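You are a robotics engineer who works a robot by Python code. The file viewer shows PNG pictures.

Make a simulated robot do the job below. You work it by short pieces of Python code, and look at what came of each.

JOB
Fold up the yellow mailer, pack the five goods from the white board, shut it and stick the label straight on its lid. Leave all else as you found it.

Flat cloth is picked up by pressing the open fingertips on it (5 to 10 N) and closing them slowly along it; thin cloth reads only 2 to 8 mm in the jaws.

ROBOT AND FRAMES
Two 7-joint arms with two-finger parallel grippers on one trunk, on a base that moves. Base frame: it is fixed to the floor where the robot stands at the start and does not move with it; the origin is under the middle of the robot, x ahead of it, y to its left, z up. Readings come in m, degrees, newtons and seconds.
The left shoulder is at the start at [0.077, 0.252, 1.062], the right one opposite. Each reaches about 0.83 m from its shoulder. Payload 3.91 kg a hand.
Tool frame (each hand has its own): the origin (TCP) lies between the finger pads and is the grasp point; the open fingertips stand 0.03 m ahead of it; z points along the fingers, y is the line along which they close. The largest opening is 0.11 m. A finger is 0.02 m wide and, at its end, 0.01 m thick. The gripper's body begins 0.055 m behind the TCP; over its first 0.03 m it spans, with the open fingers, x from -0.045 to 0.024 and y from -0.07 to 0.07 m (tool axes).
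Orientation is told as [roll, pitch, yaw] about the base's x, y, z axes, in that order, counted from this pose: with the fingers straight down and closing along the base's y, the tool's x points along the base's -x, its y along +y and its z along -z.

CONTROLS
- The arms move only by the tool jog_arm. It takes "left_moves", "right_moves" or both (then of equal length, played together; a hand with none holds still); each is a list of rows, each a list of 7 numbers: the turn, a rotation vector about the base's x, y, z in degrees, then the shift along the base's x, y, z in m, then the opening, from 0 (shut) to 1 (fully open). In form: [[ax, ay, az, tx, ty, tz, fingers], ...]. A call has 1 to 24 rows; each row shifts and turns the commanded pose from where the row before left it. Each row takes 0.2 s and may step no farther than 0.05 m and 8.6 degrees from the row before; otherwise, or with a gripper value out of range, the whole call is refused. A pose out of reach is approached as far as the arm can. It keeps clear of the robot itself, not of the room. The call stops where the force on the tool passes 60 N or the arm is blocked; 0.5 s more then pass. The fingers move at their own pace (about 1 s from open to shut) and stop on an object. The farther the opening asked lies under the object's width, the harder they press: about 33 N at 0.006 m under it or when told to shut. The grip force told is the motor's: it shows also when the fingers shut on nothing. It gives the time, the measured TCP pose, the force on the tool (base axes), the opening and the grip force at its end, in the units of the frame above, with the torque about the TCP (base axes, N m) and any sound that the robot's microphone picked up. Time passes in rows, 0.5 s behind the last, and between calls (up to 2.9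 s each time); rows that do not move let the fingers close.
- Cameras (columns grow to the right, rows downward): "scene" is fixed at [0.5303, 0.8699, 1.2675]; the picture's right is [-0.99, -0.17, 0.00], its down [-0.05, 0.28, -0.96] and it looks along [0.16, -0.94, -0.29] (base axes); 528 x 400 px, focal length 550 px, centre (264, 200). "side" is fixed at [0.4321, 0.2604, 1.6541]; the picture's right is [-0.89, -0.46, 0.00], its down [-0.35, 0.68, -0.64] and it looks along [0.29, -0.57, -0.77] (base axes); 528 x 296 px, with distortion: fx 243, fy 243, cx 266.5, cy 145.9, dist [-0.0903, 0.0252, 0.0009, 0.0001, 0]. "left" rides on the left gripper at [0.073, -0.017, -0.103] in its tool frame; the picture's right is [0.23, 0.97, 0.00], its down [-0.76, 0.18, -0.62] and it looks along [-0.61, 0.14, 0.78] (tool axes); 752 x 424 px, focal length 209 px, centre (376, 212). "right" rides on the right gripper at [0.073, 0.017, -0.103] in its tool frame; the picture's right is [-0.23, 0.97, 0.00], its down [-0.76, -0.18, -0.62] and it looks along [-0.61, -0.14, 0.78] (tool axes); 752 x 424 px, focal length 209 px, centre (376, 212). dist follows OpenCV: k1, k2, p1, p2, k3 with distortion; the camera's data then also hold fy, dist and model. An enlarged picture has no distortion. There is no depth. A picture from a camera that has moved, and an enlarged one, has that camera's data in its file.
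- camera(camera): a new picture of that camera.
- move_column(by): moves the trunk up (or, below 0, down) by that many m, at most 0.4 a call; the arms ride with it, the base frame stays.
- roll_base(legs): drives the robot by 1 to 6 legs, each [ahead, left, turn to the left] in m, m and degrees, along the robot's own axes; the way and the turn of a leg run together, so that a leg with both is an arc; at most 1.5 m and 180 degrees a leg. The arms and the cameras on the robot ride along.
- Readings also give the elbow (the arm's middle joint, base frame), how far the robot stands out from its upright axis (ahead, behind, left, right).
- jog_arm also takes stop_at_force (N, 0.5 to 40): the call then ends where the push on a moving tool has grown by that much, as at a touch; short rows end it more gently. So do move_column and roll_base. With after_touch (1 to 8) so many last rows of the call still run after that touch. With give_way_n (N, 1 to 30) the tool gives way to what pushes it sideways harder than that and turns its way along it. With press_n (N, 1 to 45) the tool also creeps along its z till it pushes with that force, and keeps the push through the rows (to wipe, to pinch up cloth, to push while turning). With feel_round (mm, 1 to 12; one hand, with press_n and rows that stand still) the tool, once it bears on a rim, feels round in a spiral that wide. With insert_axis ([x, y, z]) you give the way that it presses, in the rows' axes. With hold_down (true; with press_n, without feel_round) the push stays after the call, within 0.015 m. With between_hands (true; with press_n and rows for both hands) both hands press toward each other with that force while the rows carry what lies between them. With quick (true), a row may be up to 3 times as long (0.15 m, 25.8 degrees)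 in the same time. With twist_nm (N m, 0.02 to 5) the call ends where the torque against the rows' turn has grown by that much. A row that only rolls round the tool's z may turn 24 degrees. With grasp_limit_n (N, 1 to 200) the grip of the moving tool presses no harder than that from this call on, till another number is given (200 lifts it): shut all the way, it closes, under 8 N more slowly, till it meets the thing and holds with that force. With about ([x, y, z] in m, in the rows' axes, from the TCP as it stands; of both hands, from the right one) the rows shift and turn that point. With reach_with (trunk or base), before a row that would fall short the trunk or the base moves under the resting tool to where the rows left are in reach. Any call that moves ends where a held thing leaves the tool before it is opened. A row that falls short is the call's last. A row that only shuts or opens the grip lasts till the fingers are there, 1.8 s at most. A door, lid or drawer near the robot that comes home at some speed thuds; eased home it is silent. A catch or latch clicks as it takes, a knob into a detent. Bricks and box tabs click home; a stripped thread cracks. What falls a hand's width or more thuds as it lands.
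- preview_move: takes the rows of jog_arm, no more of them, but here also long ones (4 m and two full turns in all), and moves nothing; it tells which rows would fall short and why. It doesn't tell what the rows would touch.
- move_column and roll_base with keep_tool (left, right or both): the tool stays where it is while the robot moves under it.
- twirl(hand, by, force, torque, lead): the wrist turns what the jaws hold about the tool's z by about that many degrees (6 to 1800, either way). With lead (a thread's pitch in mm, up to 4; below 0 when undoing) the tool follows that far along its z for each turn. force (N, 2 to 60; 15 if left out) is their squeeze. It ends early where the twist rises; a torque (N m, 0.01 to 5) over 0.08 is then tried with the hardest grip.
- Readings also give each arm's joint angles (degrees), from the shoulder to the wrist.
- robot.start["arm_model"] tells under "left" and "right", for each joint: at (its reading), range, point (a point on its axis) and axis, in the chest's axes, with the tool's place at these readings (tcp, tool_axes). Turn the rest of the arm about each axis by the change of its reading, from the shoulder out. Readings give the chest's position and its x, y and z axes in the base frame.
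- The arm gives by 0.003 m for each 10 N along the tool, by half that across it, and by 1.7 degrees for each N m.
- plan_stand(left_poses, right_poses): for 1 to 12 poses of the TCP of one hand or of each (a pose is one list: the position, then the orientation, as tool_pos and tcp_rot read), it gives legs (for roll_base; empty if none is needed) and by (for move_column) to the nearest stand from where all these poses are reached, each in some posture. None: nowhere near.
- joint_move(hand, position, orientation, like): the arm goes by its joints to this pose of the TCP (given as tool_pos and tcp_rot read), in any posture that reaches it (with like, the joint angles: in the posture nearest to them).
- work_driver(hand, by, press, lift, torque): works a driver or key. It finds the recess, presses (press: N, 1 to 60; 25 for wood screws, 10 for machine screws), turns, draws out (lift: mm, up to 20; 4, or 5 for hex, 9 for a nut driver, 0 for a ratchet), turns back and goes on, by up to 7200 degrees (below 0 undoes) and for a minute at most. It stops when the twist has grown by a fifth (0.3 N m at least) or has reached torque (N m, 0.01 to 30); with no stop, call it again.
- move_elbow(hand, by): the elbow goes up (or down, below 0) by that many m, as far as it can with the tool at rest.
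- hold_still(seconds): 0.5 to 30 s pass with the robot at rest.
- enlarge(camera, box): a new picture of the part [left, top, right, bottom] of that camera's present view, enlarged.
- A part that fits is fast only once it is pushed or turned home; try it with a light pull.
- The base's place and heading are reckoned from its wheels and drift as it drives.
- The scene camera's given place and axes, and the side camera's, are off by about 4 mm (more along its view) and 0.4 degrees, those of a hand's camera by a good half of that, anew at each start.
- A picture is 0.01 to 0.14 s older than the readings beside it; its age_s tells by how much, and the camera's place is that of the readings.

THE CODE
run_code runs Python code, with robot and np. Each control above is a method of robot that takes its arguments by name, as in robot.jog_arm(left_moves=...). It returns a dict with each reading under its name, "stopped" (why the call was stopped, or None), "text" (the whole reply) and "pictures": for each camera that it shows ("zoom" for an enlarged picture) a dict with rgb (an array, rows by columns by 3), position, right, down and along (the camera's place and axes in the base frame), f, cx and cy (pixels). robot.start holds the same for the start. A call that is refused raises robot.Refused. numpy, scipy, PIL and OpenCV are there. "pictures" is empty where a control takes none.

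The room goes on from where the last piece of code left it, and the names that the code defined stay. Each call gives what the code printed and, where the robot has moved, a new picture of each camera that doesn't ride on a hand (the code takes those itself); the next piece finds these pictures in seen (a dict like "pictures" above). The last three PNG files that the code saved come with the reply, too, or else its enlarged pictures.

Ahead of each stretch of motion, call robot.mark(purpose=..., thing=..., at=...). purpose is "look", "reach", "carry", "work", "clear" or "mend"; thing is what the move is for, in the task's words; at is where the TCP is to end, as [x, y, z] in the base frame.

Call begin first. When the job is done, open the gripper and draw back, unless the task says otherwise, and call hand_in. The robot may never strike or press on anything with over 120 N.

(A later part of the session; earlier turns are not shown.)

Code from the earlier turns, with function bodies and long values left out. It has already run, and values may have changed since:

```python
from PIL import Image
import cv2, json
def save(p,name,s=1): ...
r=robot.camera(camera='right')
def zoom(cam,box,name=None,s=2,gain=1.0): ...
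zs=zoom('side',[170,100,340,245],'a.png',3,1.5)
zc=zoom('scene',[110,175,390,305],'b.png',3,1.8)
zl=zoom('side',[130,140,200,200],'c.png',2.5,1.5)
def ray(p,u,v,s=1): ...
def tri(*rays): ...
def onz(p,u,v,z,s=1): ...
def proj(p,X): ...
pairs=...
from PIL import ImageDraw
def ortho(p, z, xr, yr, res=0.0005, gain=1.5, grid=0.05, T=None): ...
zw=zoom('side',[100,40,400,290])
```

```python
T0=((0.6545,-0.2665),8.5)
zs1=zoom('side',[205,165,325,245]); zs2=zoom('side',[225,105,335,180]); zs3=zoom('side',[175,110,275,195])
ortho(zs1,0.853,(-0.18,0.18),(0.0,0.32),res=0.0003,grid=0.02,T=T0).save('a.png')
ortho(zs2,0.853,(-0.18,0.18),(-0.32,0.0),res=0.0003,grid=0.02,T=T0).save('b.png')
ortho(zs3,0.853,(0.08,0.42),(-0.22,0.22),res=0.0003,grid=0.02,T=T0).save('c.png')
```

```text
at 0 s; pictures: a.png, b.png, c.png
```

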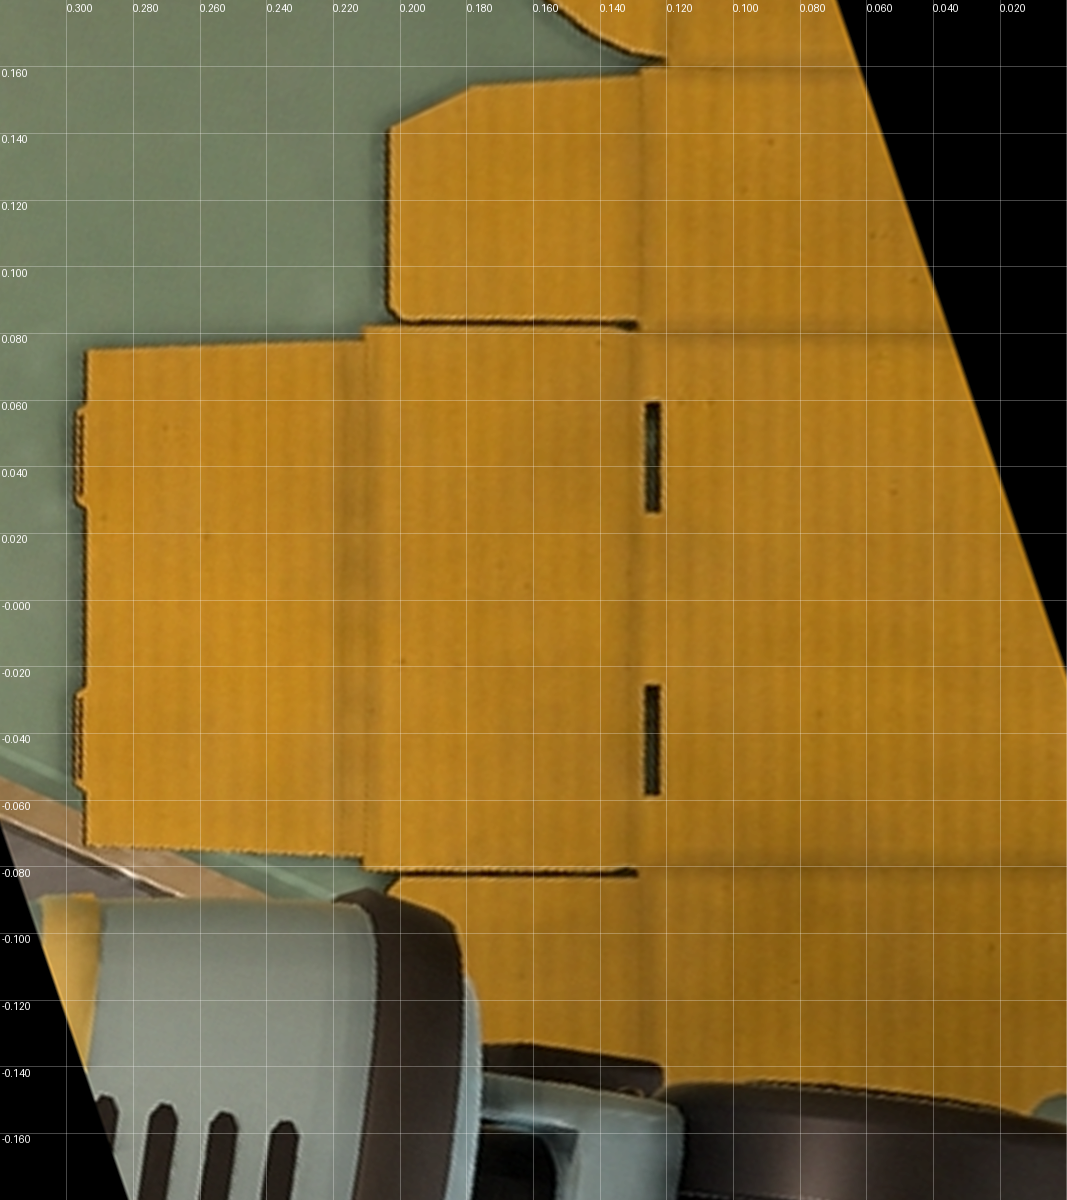

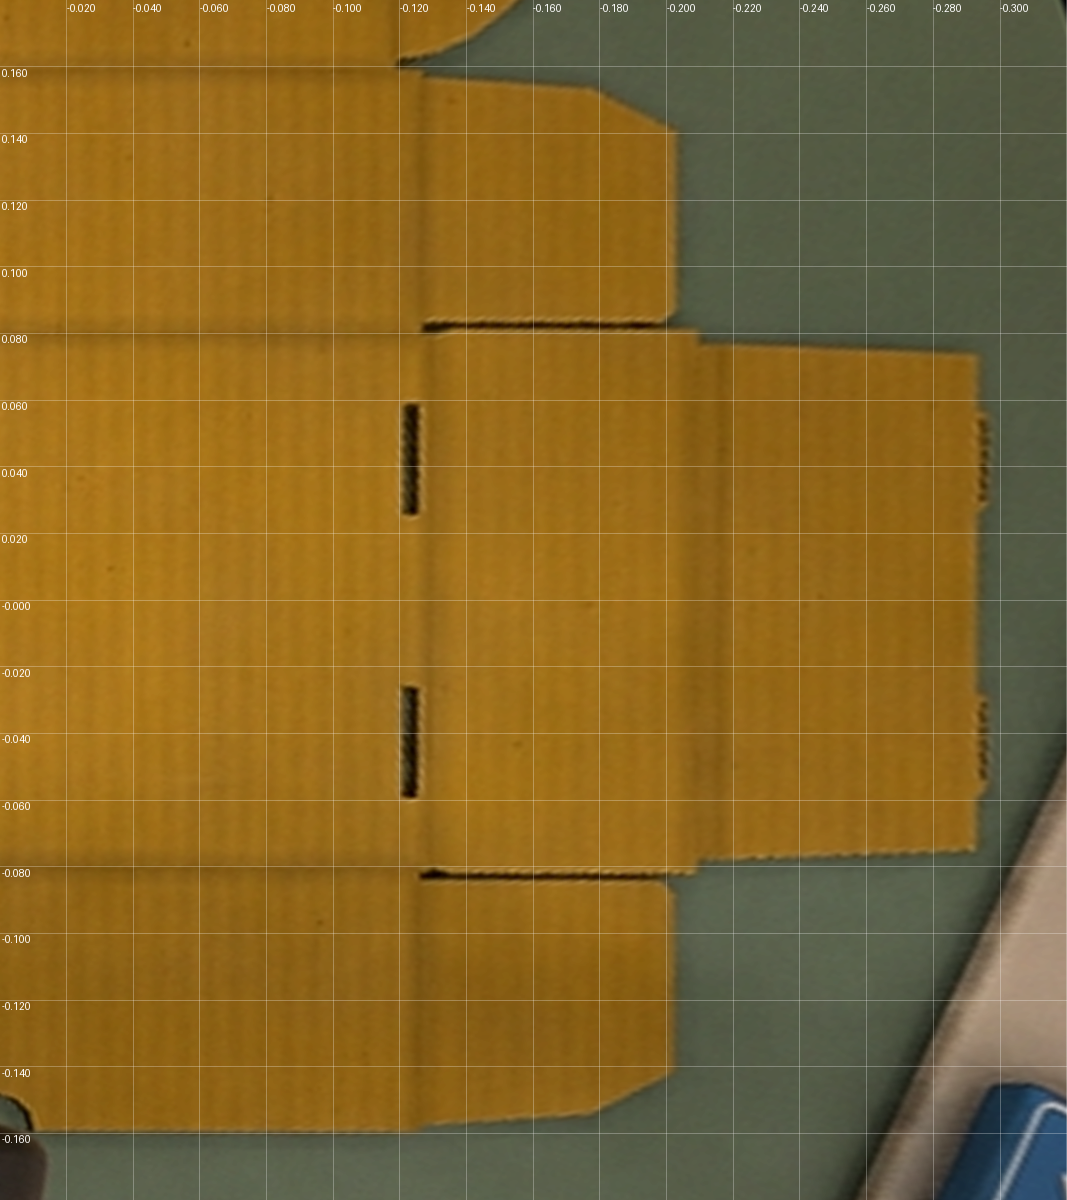

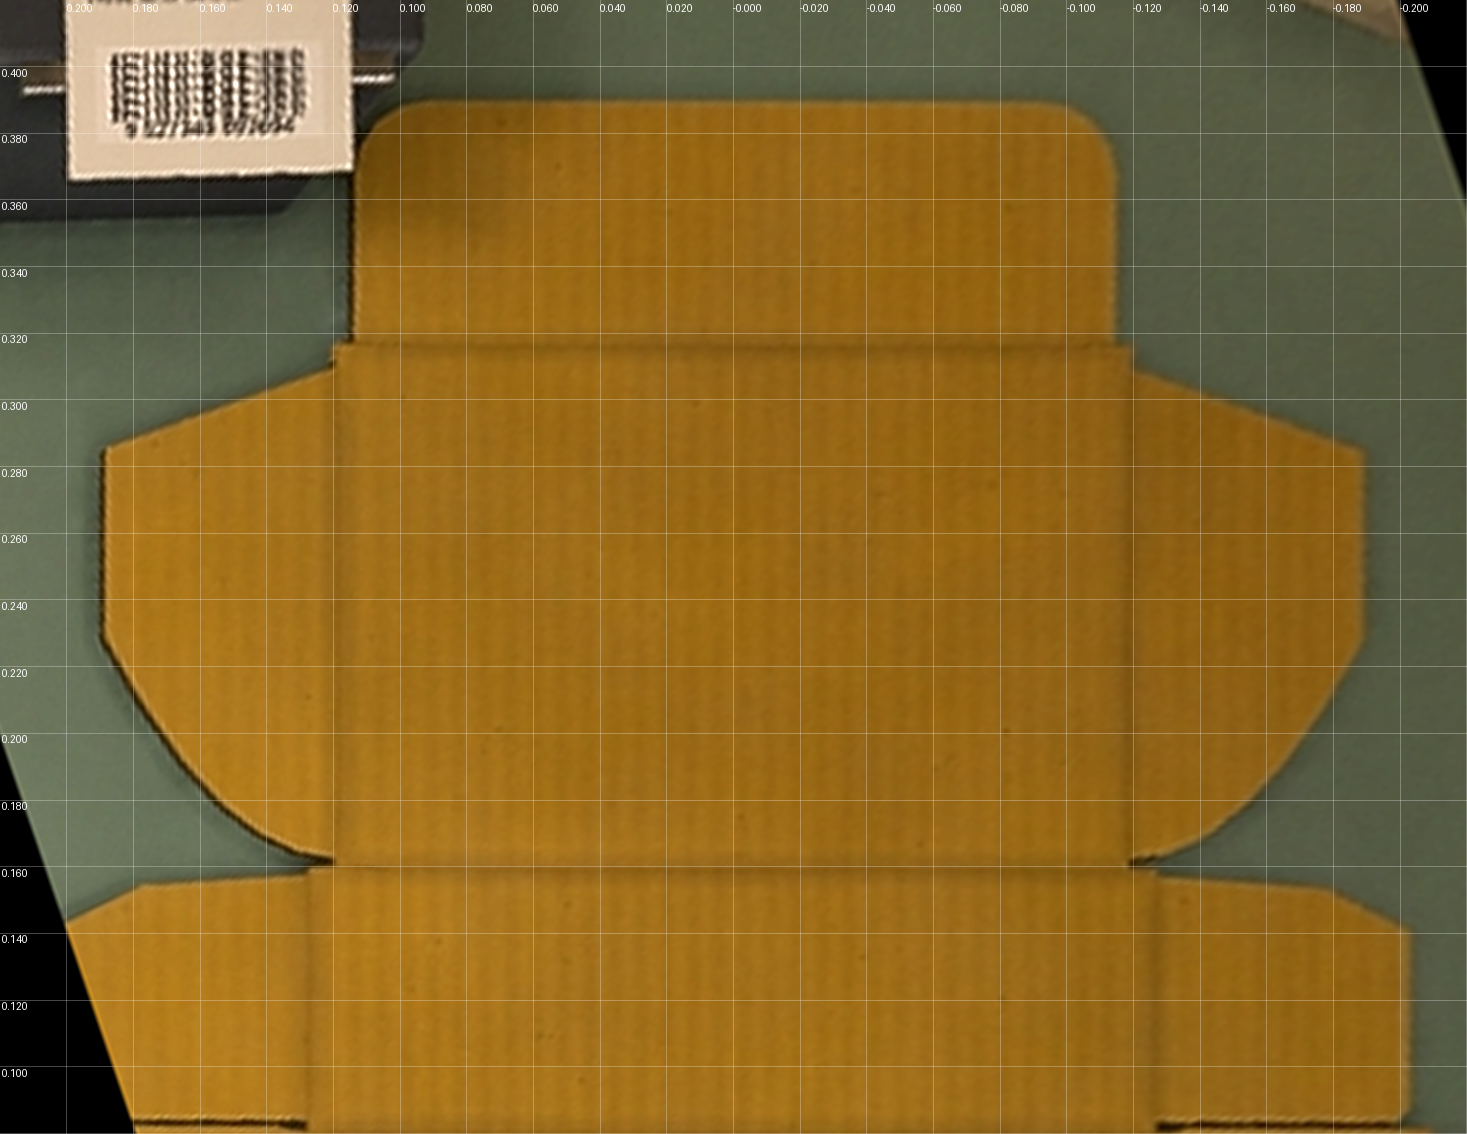

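```python
za=zoom('side',[0,0,400,225],'a.png',3,1.8)
zb=zoom('scene',[0,0,340,258],'b.png',3,2.2)
zg=zoom('scene',[370,90,450,250],'c.png',3,2.5)
```

```text
at 0 s; pictures: a.png, b.png, c.png
```

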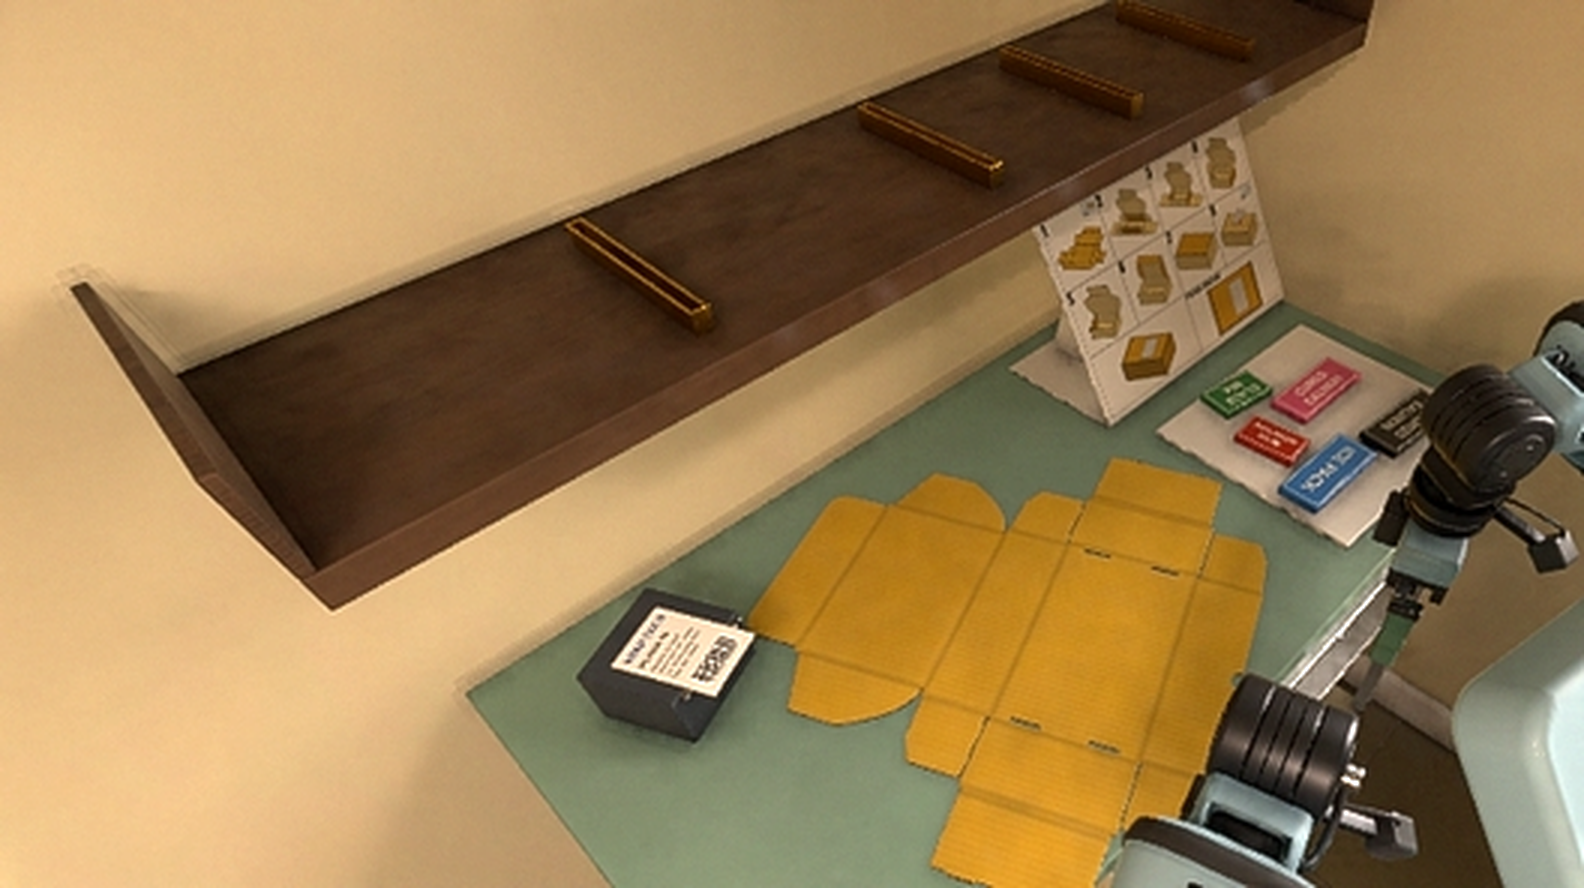

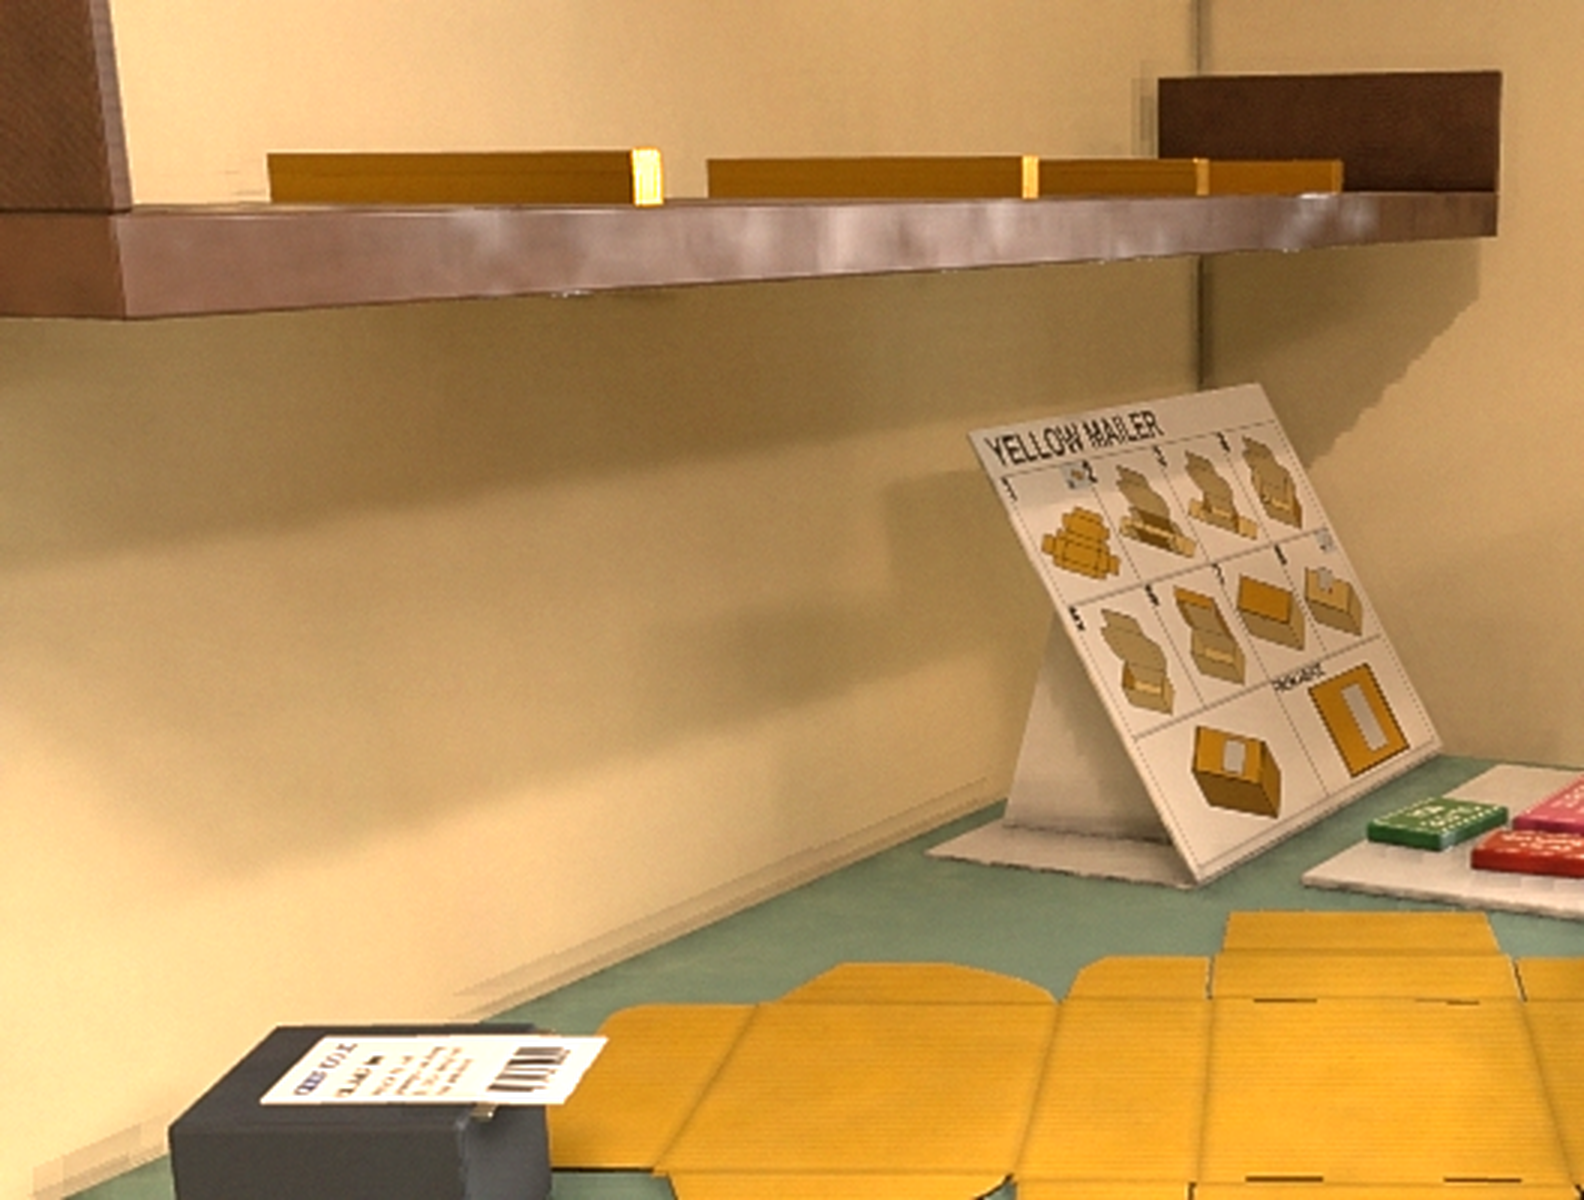

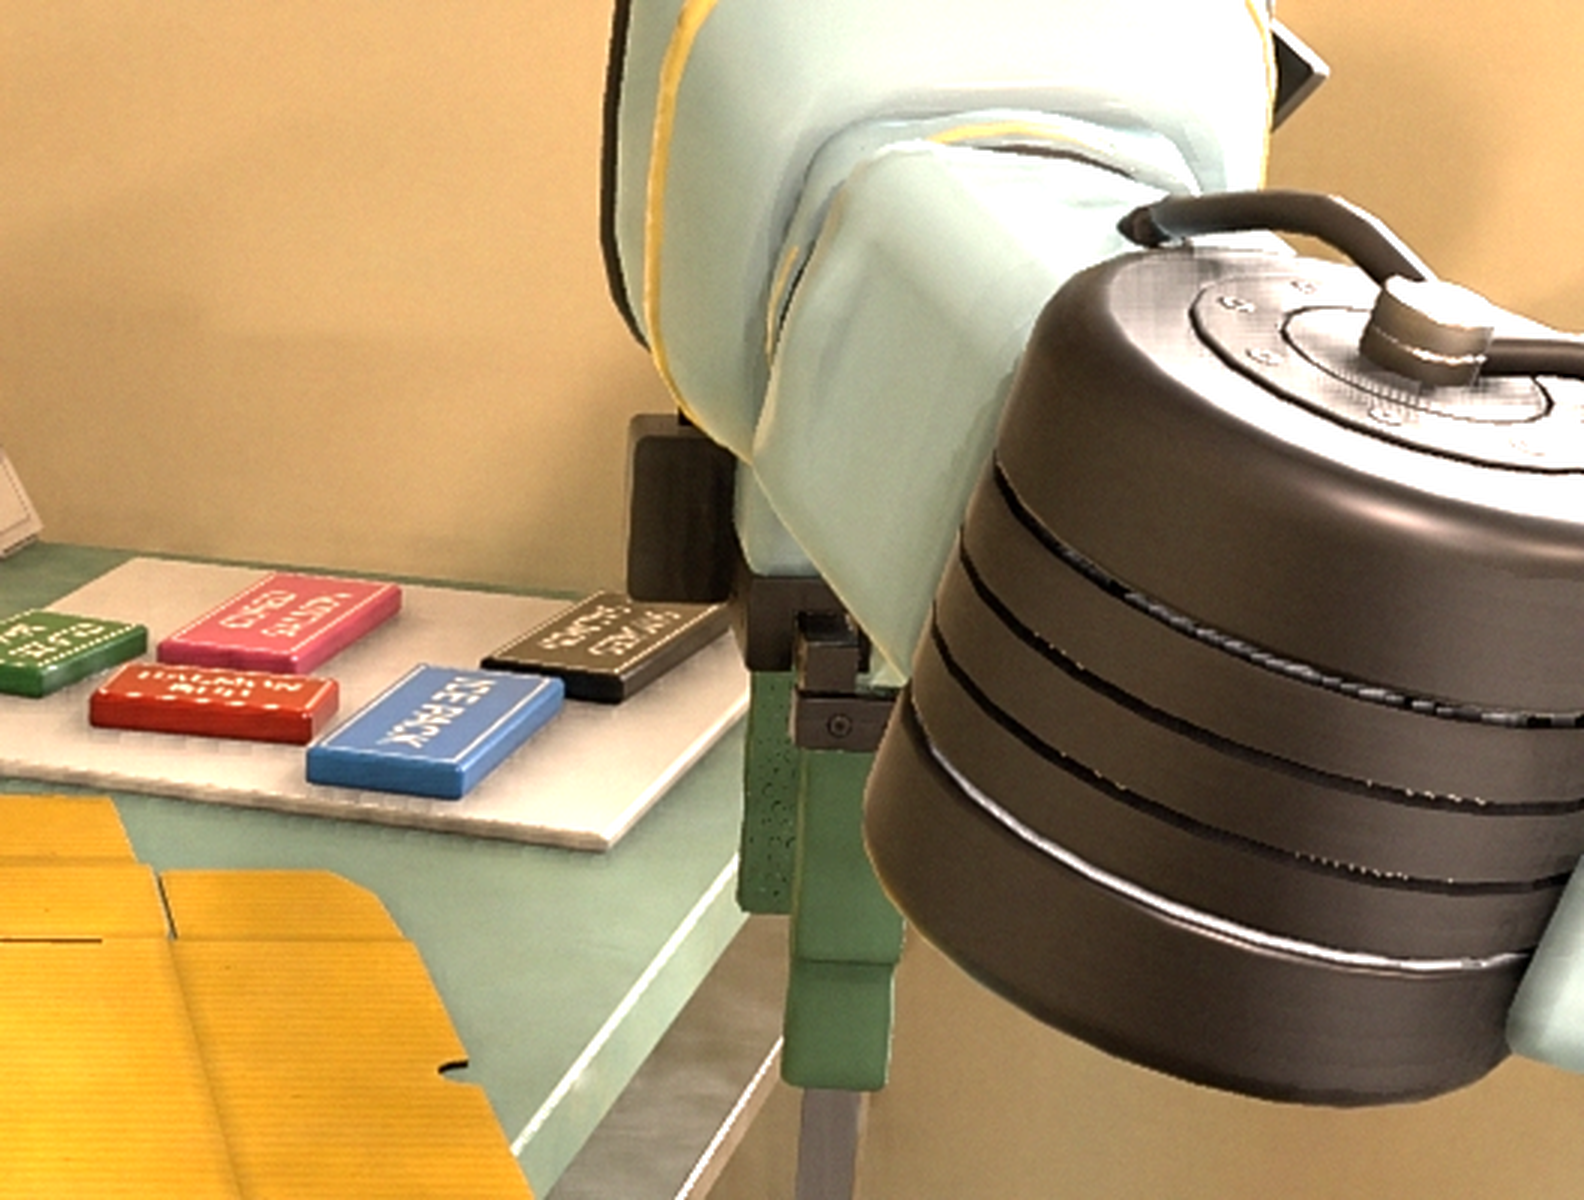

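```python
P={'shelf L bottom':((333,609),(126,319)),'shelf R bottom':((1364,43),(1496,237)),'card foot L':((1110,426),(1197,884)),'card foot R':((1285,300),(1443,755)),'card stand':((1010,370),(925,852)),
'label FR':((755,633),(607,1038)),'label FL':((716,697),(562,1104)),'label BL':((611,666),(262,1103)),'label BR':((653,606),(325,1036))}
for k,(a,b) in P.items(): print(k,tri(ray(za,*a,3),ray(zb,*b,3))[0])
print('table back-left',onz(za,467,692,0.85,3),'back right',onz(za,1285,300,0.85,3))
print('front edge',onz(zc,1325,835,0.85,3),onz(zc,1040,1198,0.85,3),onz(zc,1582,492,0.85,3))
sc=robot.camera(camera='scene')['pictures']['scene']
print('front-left corner',onz(sc,272,375,0.85))
zgo=zoom('side',[290,70,375,140],'a.png',3,1.6)
zgo2=zoom('scene',[275,155,410,210],'b.png',3,2)
zgr=zoom('side',[340,80,420,180],'c.png',3,2)
```

```text
shelf L bottom [0.9769 0.1721 1.2269]
shelf R bottom [ 0.662  -1.027   1.2216]
card foot L [ 0.8031 -0.6038  0.8512]
card foot R [ 0.6895 -1.0227  0.8428]
card stand [ 0.9875 -0.6494  0.851 ]
label FR [ 0.952  -0.0676  0.9257]
label FL [0.9367 0.0096 0.9257]
label BL [1.0503 0.0301 0.9272]
label BR [ 1.0657 -0.0449  0.9283]
table back-left [1.2296 0.1012 0.85  ] back right [ 0.6848 -1.0104  0.85  ]
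front edge [ 0.5419 -0.0367  0.85  ] [0.6051 0.189  0.85  ] [ 0.4468 -0.3934  0.85  ]
front-left corner [0.6242 0.2637 0.85  ]
at 0 s; pictures: a.png, b.png, c.png
```

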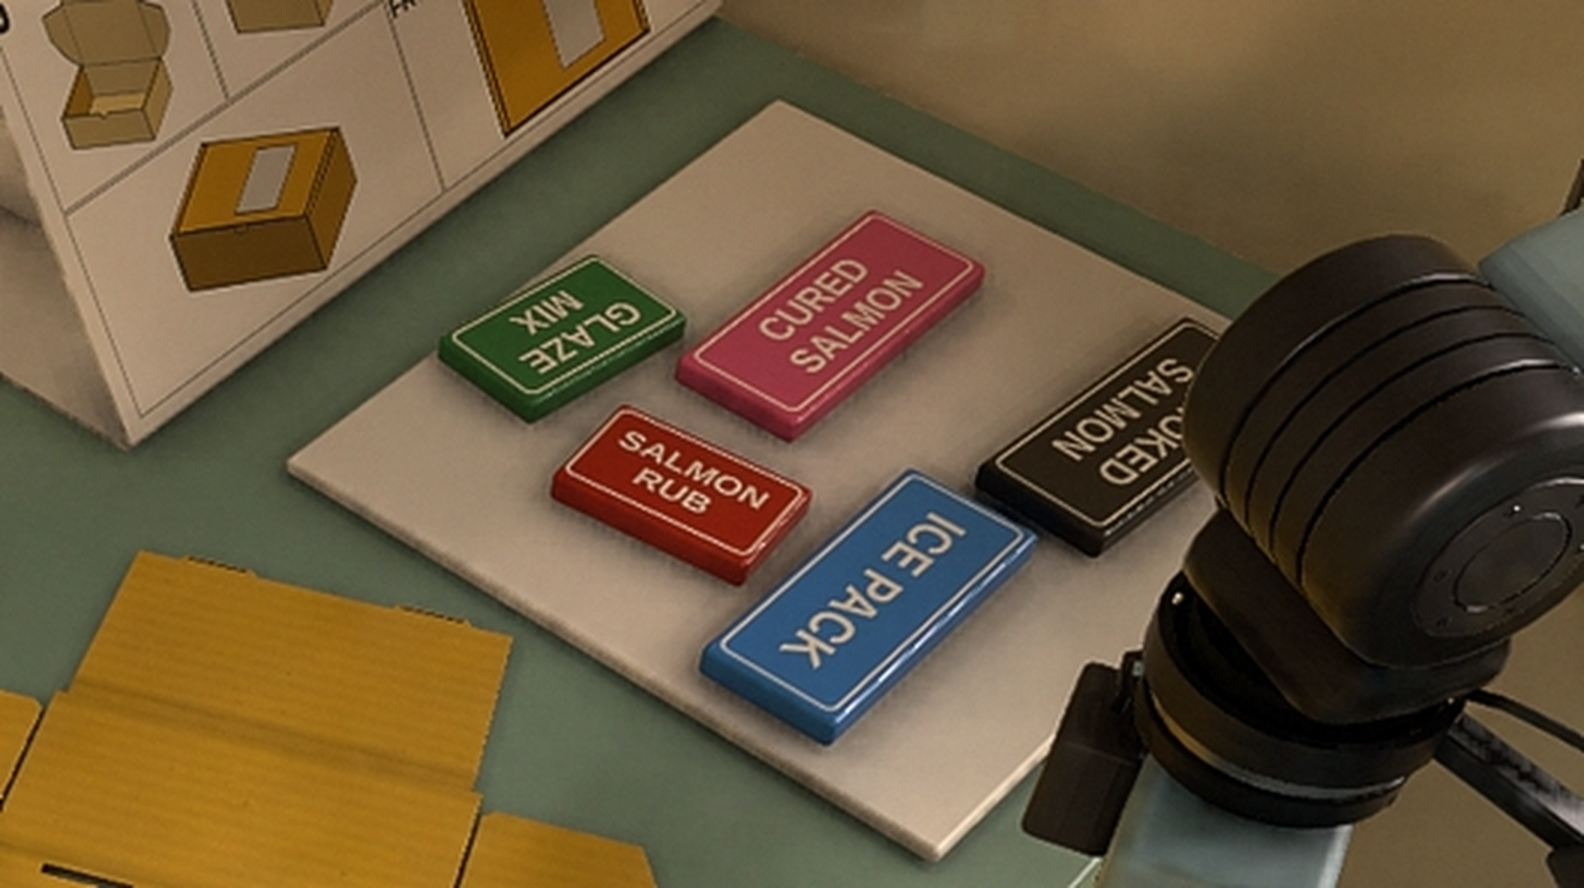

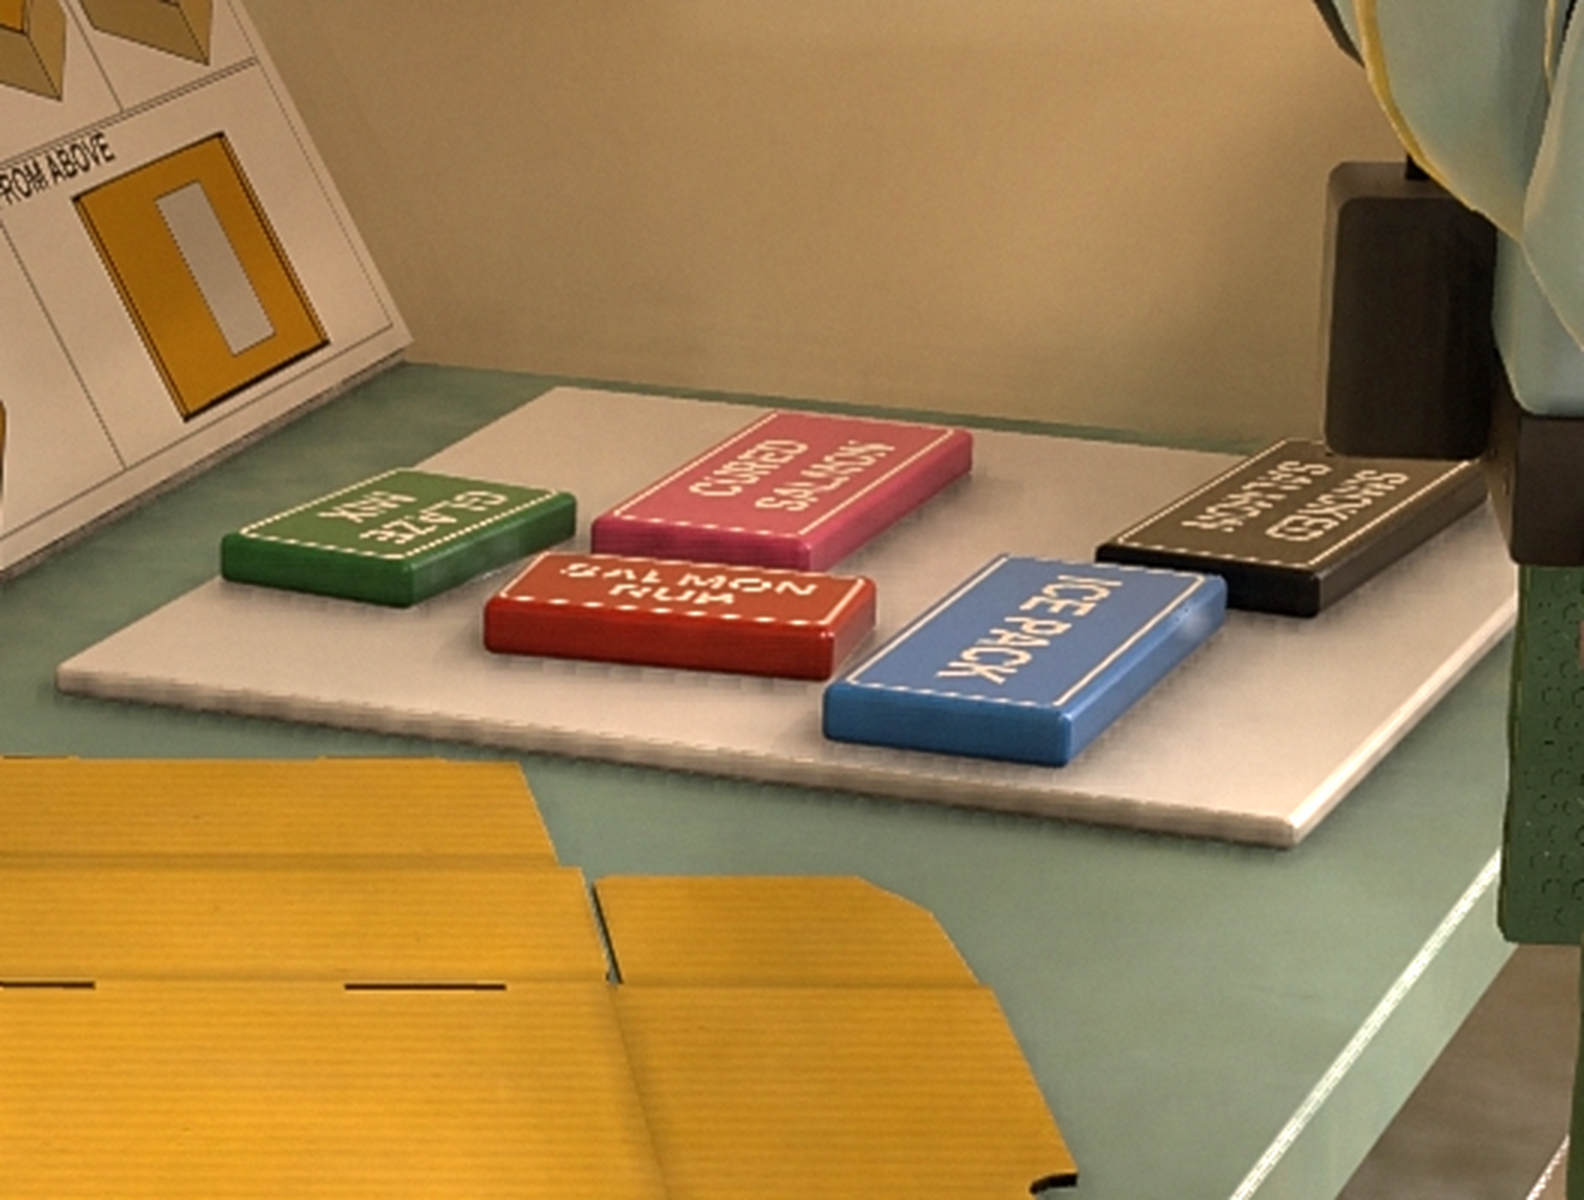

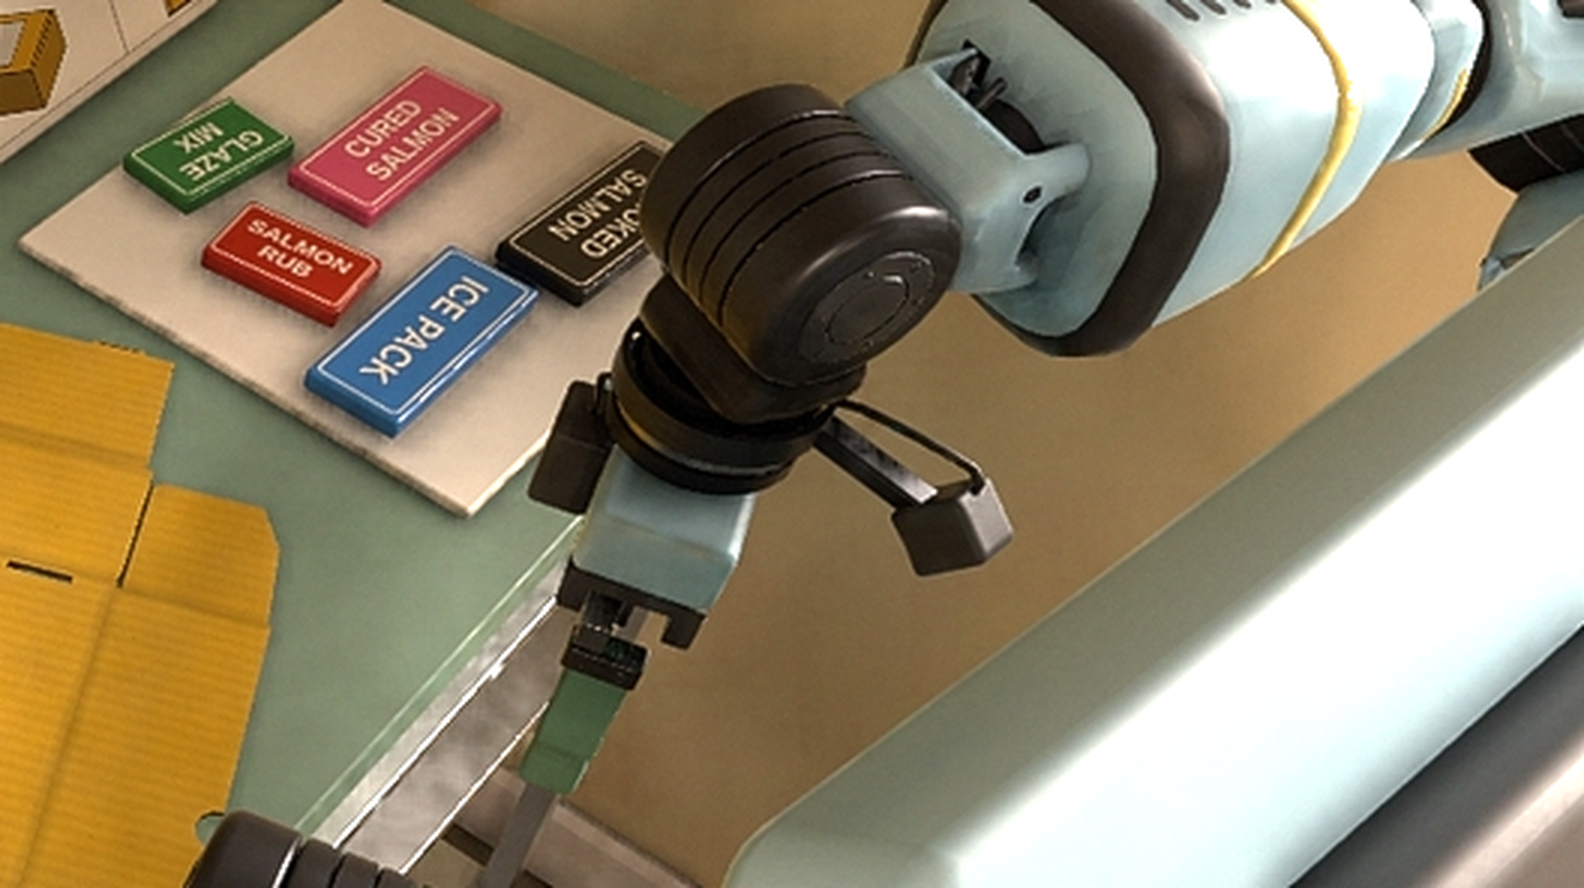

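```python
from scipy.spatial.transform import Rotation as Ro, Slerp
from scipy.optimize import least_squares
G={'green':[((441,343),(222,538)),((531,400),(410,562)),((686,313),(576,495)),((596,254),(395,468))],
'red':[((553,478),(485,604)),((742,565),(832,628)),((812,489),(876,580)),((622,404),(540,552))],
'pink':[((677,361),(592,522)),((793,422),(810,543)),((985,264),(972,432)),((871,210),(770,411))],
'blue':[((701,650),(824,688)),((830,722),(1070,712)),((1036,535),(1226,574)),((911,469),(1000,555))],
'black':[((977,466),(1096,546)),((1097,536),(1318,575)),((1185,318),(1280,438))]}
for k,v in G.items():
    print(k,[tri(ray(zgo,*a,3),ray(zgo2,*b,3))[0] for a,b in v])
print('board',[tri(ray(zgo,*a,3),ray(zgo2,*b,3))[0] for a,b in [((288,462),(58,668)),((935,848),(1293,822)),((780,100),(556,388))]])
rp=r['pictures']['right']
print('wall foot',onz(rp,300,0,0.0,1.5),onz(rp,335,0,0.0,1.5),onz(rp,364,130,0.0,1.5), 'leg',onz(rp,380,168,0,1.5))
AM=robot.start['arm_model']
R0=np.array([[-1,0,0],[0,1,0],[0,0,-1.]])
def rpy2R(r): return Ro.from_euler('xyz',r,degrees=True).as_matrix()@R0
def R2rpy(R): return Ro.from_matrix(R@R0.T).as_euler('xyz',degrees=True)
def fk(h,q,chest):
    m=AM[h]; R=np.eye(3); t=np.zeros(3); pts=[]
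    for i in range(7):
        p=np.array(m['point'][i]); a=np.array(m['axis'][i]); a=a/np.linalg.norm(a)
        pts.append(R@p+t)
        Ri=Ro.from_rotvec(a*np.radians(q[i]-m['at'][i])).as_matrix()
        t=R@(p-Ri@p)+t; R=R@Ri
    c,C=chest
    return c+C@(R@np.array(m['tcp'])+t), C@R@np.array(m['tool_axes']).T, c+np.array(pts)@C.T
def chest_of(s): return np.array(s['chest position']),np.array(s['chest axes']).T
S=robot.start
for h in ('left','right'):
    p,R,pts=fk(h,S[h+'_joint angles'],chest_of(S)); print(p,R2rpy(R),pts[[1,3,5]])
print(S['text'])
```

```text
green [array([ 0.7094, -0.701 ,  0.8676]), array([ 0.6618, -0.6822,  0.8688]), array([ 0.6255, -0.767 ,  0.8666]), array([ 0.6734, -0.788 ,  0.8665])]
red [array([ 0.6387, -0.6416,  0.8692]), array([ 0.556 , -0.6246,  0.8717]), array([ 0.5463, -0.6822,  0.869 ]), array([ 0.6296, -0.6971,  0.8686])]
pink [array([ 0.6189, -0.7344,  0.8676]), array([ 0.5642, -0.7174,  0.8689]), array([ 0.5242, -0.8566,  0.8666]), array([ 0.5784, -0.8709,  0.8668])]
blue [array([ 0.5559, -0.5747,  0.8705]), array([ 0.5013, -0.5587,  0.872 ]), array([ 0.4617, -0.6932,  0.8714]), array([ 0.5158, -0.7115,  0.8691])]
black [array([ 0.4926, -0.725 ,  0.8692]), array([ 0.4398, -0.7062,  0.869 ]), array([ 0.4417, -0.8574,  0.868 ])]
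board [array([ 0.74  , -0.6181,  0.8549]), array([ 0.4514, -0.5315,  0.8566]), array([ 0.6419, -0.9534,  0.8521])]
wall foot [ 0.0218 -0.9316  0.    ] [ 0.0421 -0.8441  0.    ] [ 0.3143 -0.9492  0.    ] leg [ 0.4242 -0.9647  0.    ]
[ 0.4325 -0.0171  1.0086] [ 0.0296 -0.0589  0.1341] [[ 0.0771  0.2517  1.0623]
 [ 0.4034  0.2817  1.1277]
 [ 0.4324 -0.0173  1.1986]]
[ 0.3822 -0.3205  1.0357] [ 0.0342  0.0271 -0.004 ] [[ 0.0771 -0.2523  1.0623]
 [ 0.1475 -0.5198  1.2498]
 [ 0.3822 -0.3207  1.2257]]
t: 0.0
left_tool_pos: [0.433, -0.018, 1.0085]
left_tcp_rot: [0.0, 0.0, 0.2]
left_contact_force: [-0.3, 0.0, 0.4]
left_moment: [0.01, -0.01, 0.0]
left_gripper_width: 0.11
left_finger_force: 0.0
left_joint angles: [132.5, 10.2, -77.9, 97.9, -77.9, 102.2, -89.8]
left_elbow: [0.4019, 0.285, 1.1265]
right_tool_pos: [0.3808, -0.3193, 1.0363]
right_tcp_rot: [0.0, -0.2, 0.0]
right_contact_force: [-0.9, -0.2, -0.4]
right_moment: [-0.01, 0.01, 0.01]
right_gripper_width: 0.1099
right_finger_force: 0.1
right_joint angles: [19.1, 124.0, 30.2, 124.3, 125.0, -82.3, 44.9]
right_elbow: [0.1478, -0.5173, 1.2507]
trunk travel left (down, up): [-0.325, 0.189]
robot x, y, heading: [-0.0009, 0.0009, 0.1]
stands out: [0.49, 0.311, 0.34, 0.6]
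chest position: [0.0602, -0.0003, 1.073]
chest axes: [[0.8457, 0.0, -0.5337], [0.0, 1.0, 0.0], [0.5337, 0.0, 0.8457]]
at 0 s; pictures: none, as the robot has not moved
```

```python
def Rz(a): return Ro.from_euler('z',a,degrees=True).as_matrix()
def Rx(a): return Ro.from_euler('x',a,degrees=True).as_matrix()
def Ry(a): return Ro.from_euler('y',a,degrees=True).as_matrix()
def ori(spin=0,tilt=0,az=0):
    # spin about vertical first, then lean so that the fingers point toward azimuth az
    ax=Rz(az)@np.array([0,-1,0.])
    return Ro.from_rotvec(ax*np.radians(tilt)).as_matrix()@Rz(spin)@R0
def ik(h,p,R,chest,q0,w=0.0005):
    lo,hi=np.array(AM[h]['range'],float).T
    q0=np.clip(np.array(q0,float),lo+1,hi-1)
    def f(q):
        P,Q,pts=fk(h,q,chest)
        return np.r_[(P-p)*100,Ro.from_matrix(Q@R.T).as_rotvec()*30,(q-q0)*w]
    s=least_squares(f,q0,bounds=(lo,hi))
    P,Q,pts=fk(h,s.x,chest)
    return s.x,np.linalg.norm(P-p),np.degrees(np.linalg.norm(Ro.from_matrix(Q@R.T).as_rotvec())),pts
def tip2tcp(p,R): return np.array(p)-0.03*R[:,2]
def chk(D,chest):
    K=[('right','drag',(D+0.05,-0.05,0.853),ori(23,35,23)),('right','seesaw',(D-0.07,-0.04,0.85),ori(0,35,0)),('right','hold v',(D,-0.05,0.853),ori()),
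    ('right','side out',(D,-0.3,0.853),ori()),('right','side up',(D,-0.1,0.97),ori()),('right','goods',(D+0.28,-0.5,0.86),ori(90,0)),('right','goods2',(D+0.06,-0.6,0.86),ori(90,0)),
    ('left','under back',(D+0.13,0.11,0.86),ori(-90,65,-90)),('left','back over',(D+0.05,0.11,0.9),ori(-100,65,-100)),('left','front',(D-0.145,0.08,0.835),ori(0,45,0)),('left','ear back',(D+0.1,0.18,0.88),ori()),('left','side up',(D,0.1,0.97),ori())]
    for h,n,p,R in K:
        q,e,a,pts=ik(h,tip2tcp(p,R),R,chest,S[h+'_joint angles'])
        print(h[0],n.ljust(10),np.round(q),'err %.3f %.1f'%(e,a),'elbow',np.round(pts[3],2),'wrist',np.round(pts[5],2))
c0=chest_of(S)
chk(0.52,c0); print()
c1=(np.array([0.04,0,1.17]),Ry(22))
chk(0.50,c1)
```

```text
r drag       [-62. 147.  90. 114.  55. -71.  63.] err 0.008 0.9 elbow [ 0.37 -0.41  1.04] wrist [ 0.45 -0.11  1.03]
r seesaw     [-65. 147.  90. 136.  48. -93. 100.] err 0.045 5.4 elbow [ 0.37 -0.41  1.02] wrist [ 0.33 -0.1   1.03]
r hold v     [-57. 147.  90. 106.  91. -84.  73.] err 0.056 6.8 elbow [ 0.37 -0.41  1.07] wrist [ 0.49 -0.12  1.07]
r side out   [-17. 140.  33. 103. 117. -60.  40.] err 0.000 0.0 elbow [ 0.29 -0.45  1.22] wrist [ 0.52 -0.3   1.07]
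r side up    [-42. 147.  90. 100. 105. -93.  68.] err 0.030 3.6 elbow [ 0.36 -0.41  1.14] wrist [ 0.5  -0.14  1.19]
r goods      [-57. 147.  90.  27.  89. -80. -96.] err 0.092 11.0 elbow [ 0.37 -0.41  1.07] wrist [ 0.67 -0.47  1.07]
r goods2     [ -35.  129.   40.   47.  122.  -78. -104.] err 0.000 0.0 elbow [ 0.29 -0.5   1.13] wrist [ 0.58 -0.6   1.08]
l under back [ 132.   26. -137.   59. -161.  -61. -112.] err 0.000 0.0 elbow [0.38 0.38 1.09] wrist [0.65 0.31 0.95]
l back over  [ 143.   33. -141.   78. -164.  -62. -114.] err 0.000 0.0 elbow [0.36 0.41 1.14] wrist [0.6  0.31 0.99]
l front      [ 115.   17. -103.  144. -143.  115.  -58.] err 0.017 1.7 elbow [0.4  0.32 1.01] wrist [0.23 0.06 0.99]
l ear back   [ 124.   28.  -86.   73.  -90.   95. -134.] err 0.000 0.0 elbow [0.39 0.38 1.07] wrist [0.62 0.18 1.1 ]
l side up    [ 130.   25.  -79.   93.  -82.  104. -111.] err 0.000 0.0 elbow [0.39 0.37 1.11] wrist [0.52 0.1  1.19]

r drag       [-66. 147.  66. 113.  45. -51.  76.] err 0.030 2.7 elbow [ 0.35 -0.41  1.16] wrist [ 0.43 -0.14  1.04]
r seesaw     [-66. 147.  65. 133.  39. -75. 111.] err 0.064 7.3 elbow [ 0.35 -0.41  1.16] wrist [ 0.32 -0.12  1.05]
r hold v     [-66. 147.  75. 106.  87. -68.  74.] err 0.066 7.4 elbow [ 0.35 -0.41  1.16] wrist [ 0.47 -0.13  1.09]
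r side out   [-39. 143.  30. 101. 111. -47.  44.] err 0.000 0.0 elbow [ 0.31 -0.44  1.27] wrist [ 0.5  -0.3   1.07]
r side up    [-64. 147.  90. 103.  93. -88.  70.] err 0.023 2.8 elbow [ 0.35 -0.41  1.18] wrist [ 0.49 -0.13  1.19]
r goods      [-66. 147.  57.  31. 118. -65. -96.] err 0.100 11.1 elbow [ 0.35 -0.41  1.16] wrist [ 0.65 -0.47  1.1 ]
r goods2     [ -58.  130.   42.   44.  126.  -68. -106.] err 0.000 0.0 elbow [ 0.29 -0.5   1.18] wrist [ 0.56 -0.6   1.08]
l under back [ 108.   21. -137.   47. -158.  -64. -119.] err 0.000 0.0 elbow [0.37 0.35 1.12] wrist [0.63 0.31 0.95]
l back over  [ 119.   30. -139.   71. -164.  -60. -123.] err 0.000 0.0 elbow [0.36 0.4  1.18] wrist [0.58 0.31 0.99]
l front      [ 102.   14. -125.  139. -158.  106.  -47.] err 0.000 0.0 elbow [0.38 0.31 1.09] wrist [0.2  0.08 0.99]
l ear back   [ 107.   27.  -94.   73.  -92.   83. -134.] err 0.000 0.0 elbow [0.37 0.38 1.14] wrist [0.6  0.18 1.1 ]
l side up    [ 115.   27.  -89.   97.  -87.   92. -110.] err 0.000 0.0 elbow [0.37 0.38 1.18] wrist [0.5  0.1  1.19]
at 0 s; pictures: none, as the robot has not moved
```

```python
rng=np.random.default_rng(0)
def iks(h,p,R,chest,n=30):
    lo,hi=np.array(AM[h]['range'],float).T
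    out=[]
    for i in range(n):
        q,e,a,pts=ik(h,p,R,chest,rng.uniform(lo,hi))
        if e<0.001 and a<0.5: out.append((np.min(np.minimum(q-lo,hi-q)),q,pts))
    out.sort(key=lambda x:-x[0]); return out
R=ori(23,35,23)
for m,q,pts in iks('right',tip2tcp((0.57,-0.05,0.853),R),R,c0): print(round(m),np.round(q),np.round(pts[3],2))
```

```text
32 [ 135.   28. -110.  112. -120.   58. -107.] [ 0.38 -0.39  1.12]
32 [ 108.   30.  -79.  112. -129.   79. -122.] [ 0.37 -0.39  0.99]
32 [108.  30. -79. 112.  51. -79.  58.] [ 0.37 -0.39  0.99]
28 [  97.   27.  -66.  112. -135.   87. -130.] [ 0.36 -0.38  0.94]
27 [ 96.  26. -64. 112.  44. -88.  49.] [ 0.36 -0.38  0.93]
19 [ 85.  20. -51. 112.  36. -96.  40.] [ 0.34 -0.35  0.88]
13 [  78.   14.  -42.  112. -151.  101. -148.] [ 0.33 -0.31  0.85]
6 [ 160.   11. -141.  112.   64.  -30.   93.] [ 0.35 -0.3   1.25]
5 [  62.  -16.  -16.  112.   -4. -110.   -6.] [ 0.26 -0.15  0.8 ]
0 [  60.  -23.  -11.  112.  -11. -109.  -14.] [ 0.24 -0.12  0.81]
at 0 s; pictures: none, as the robot has not moved
```

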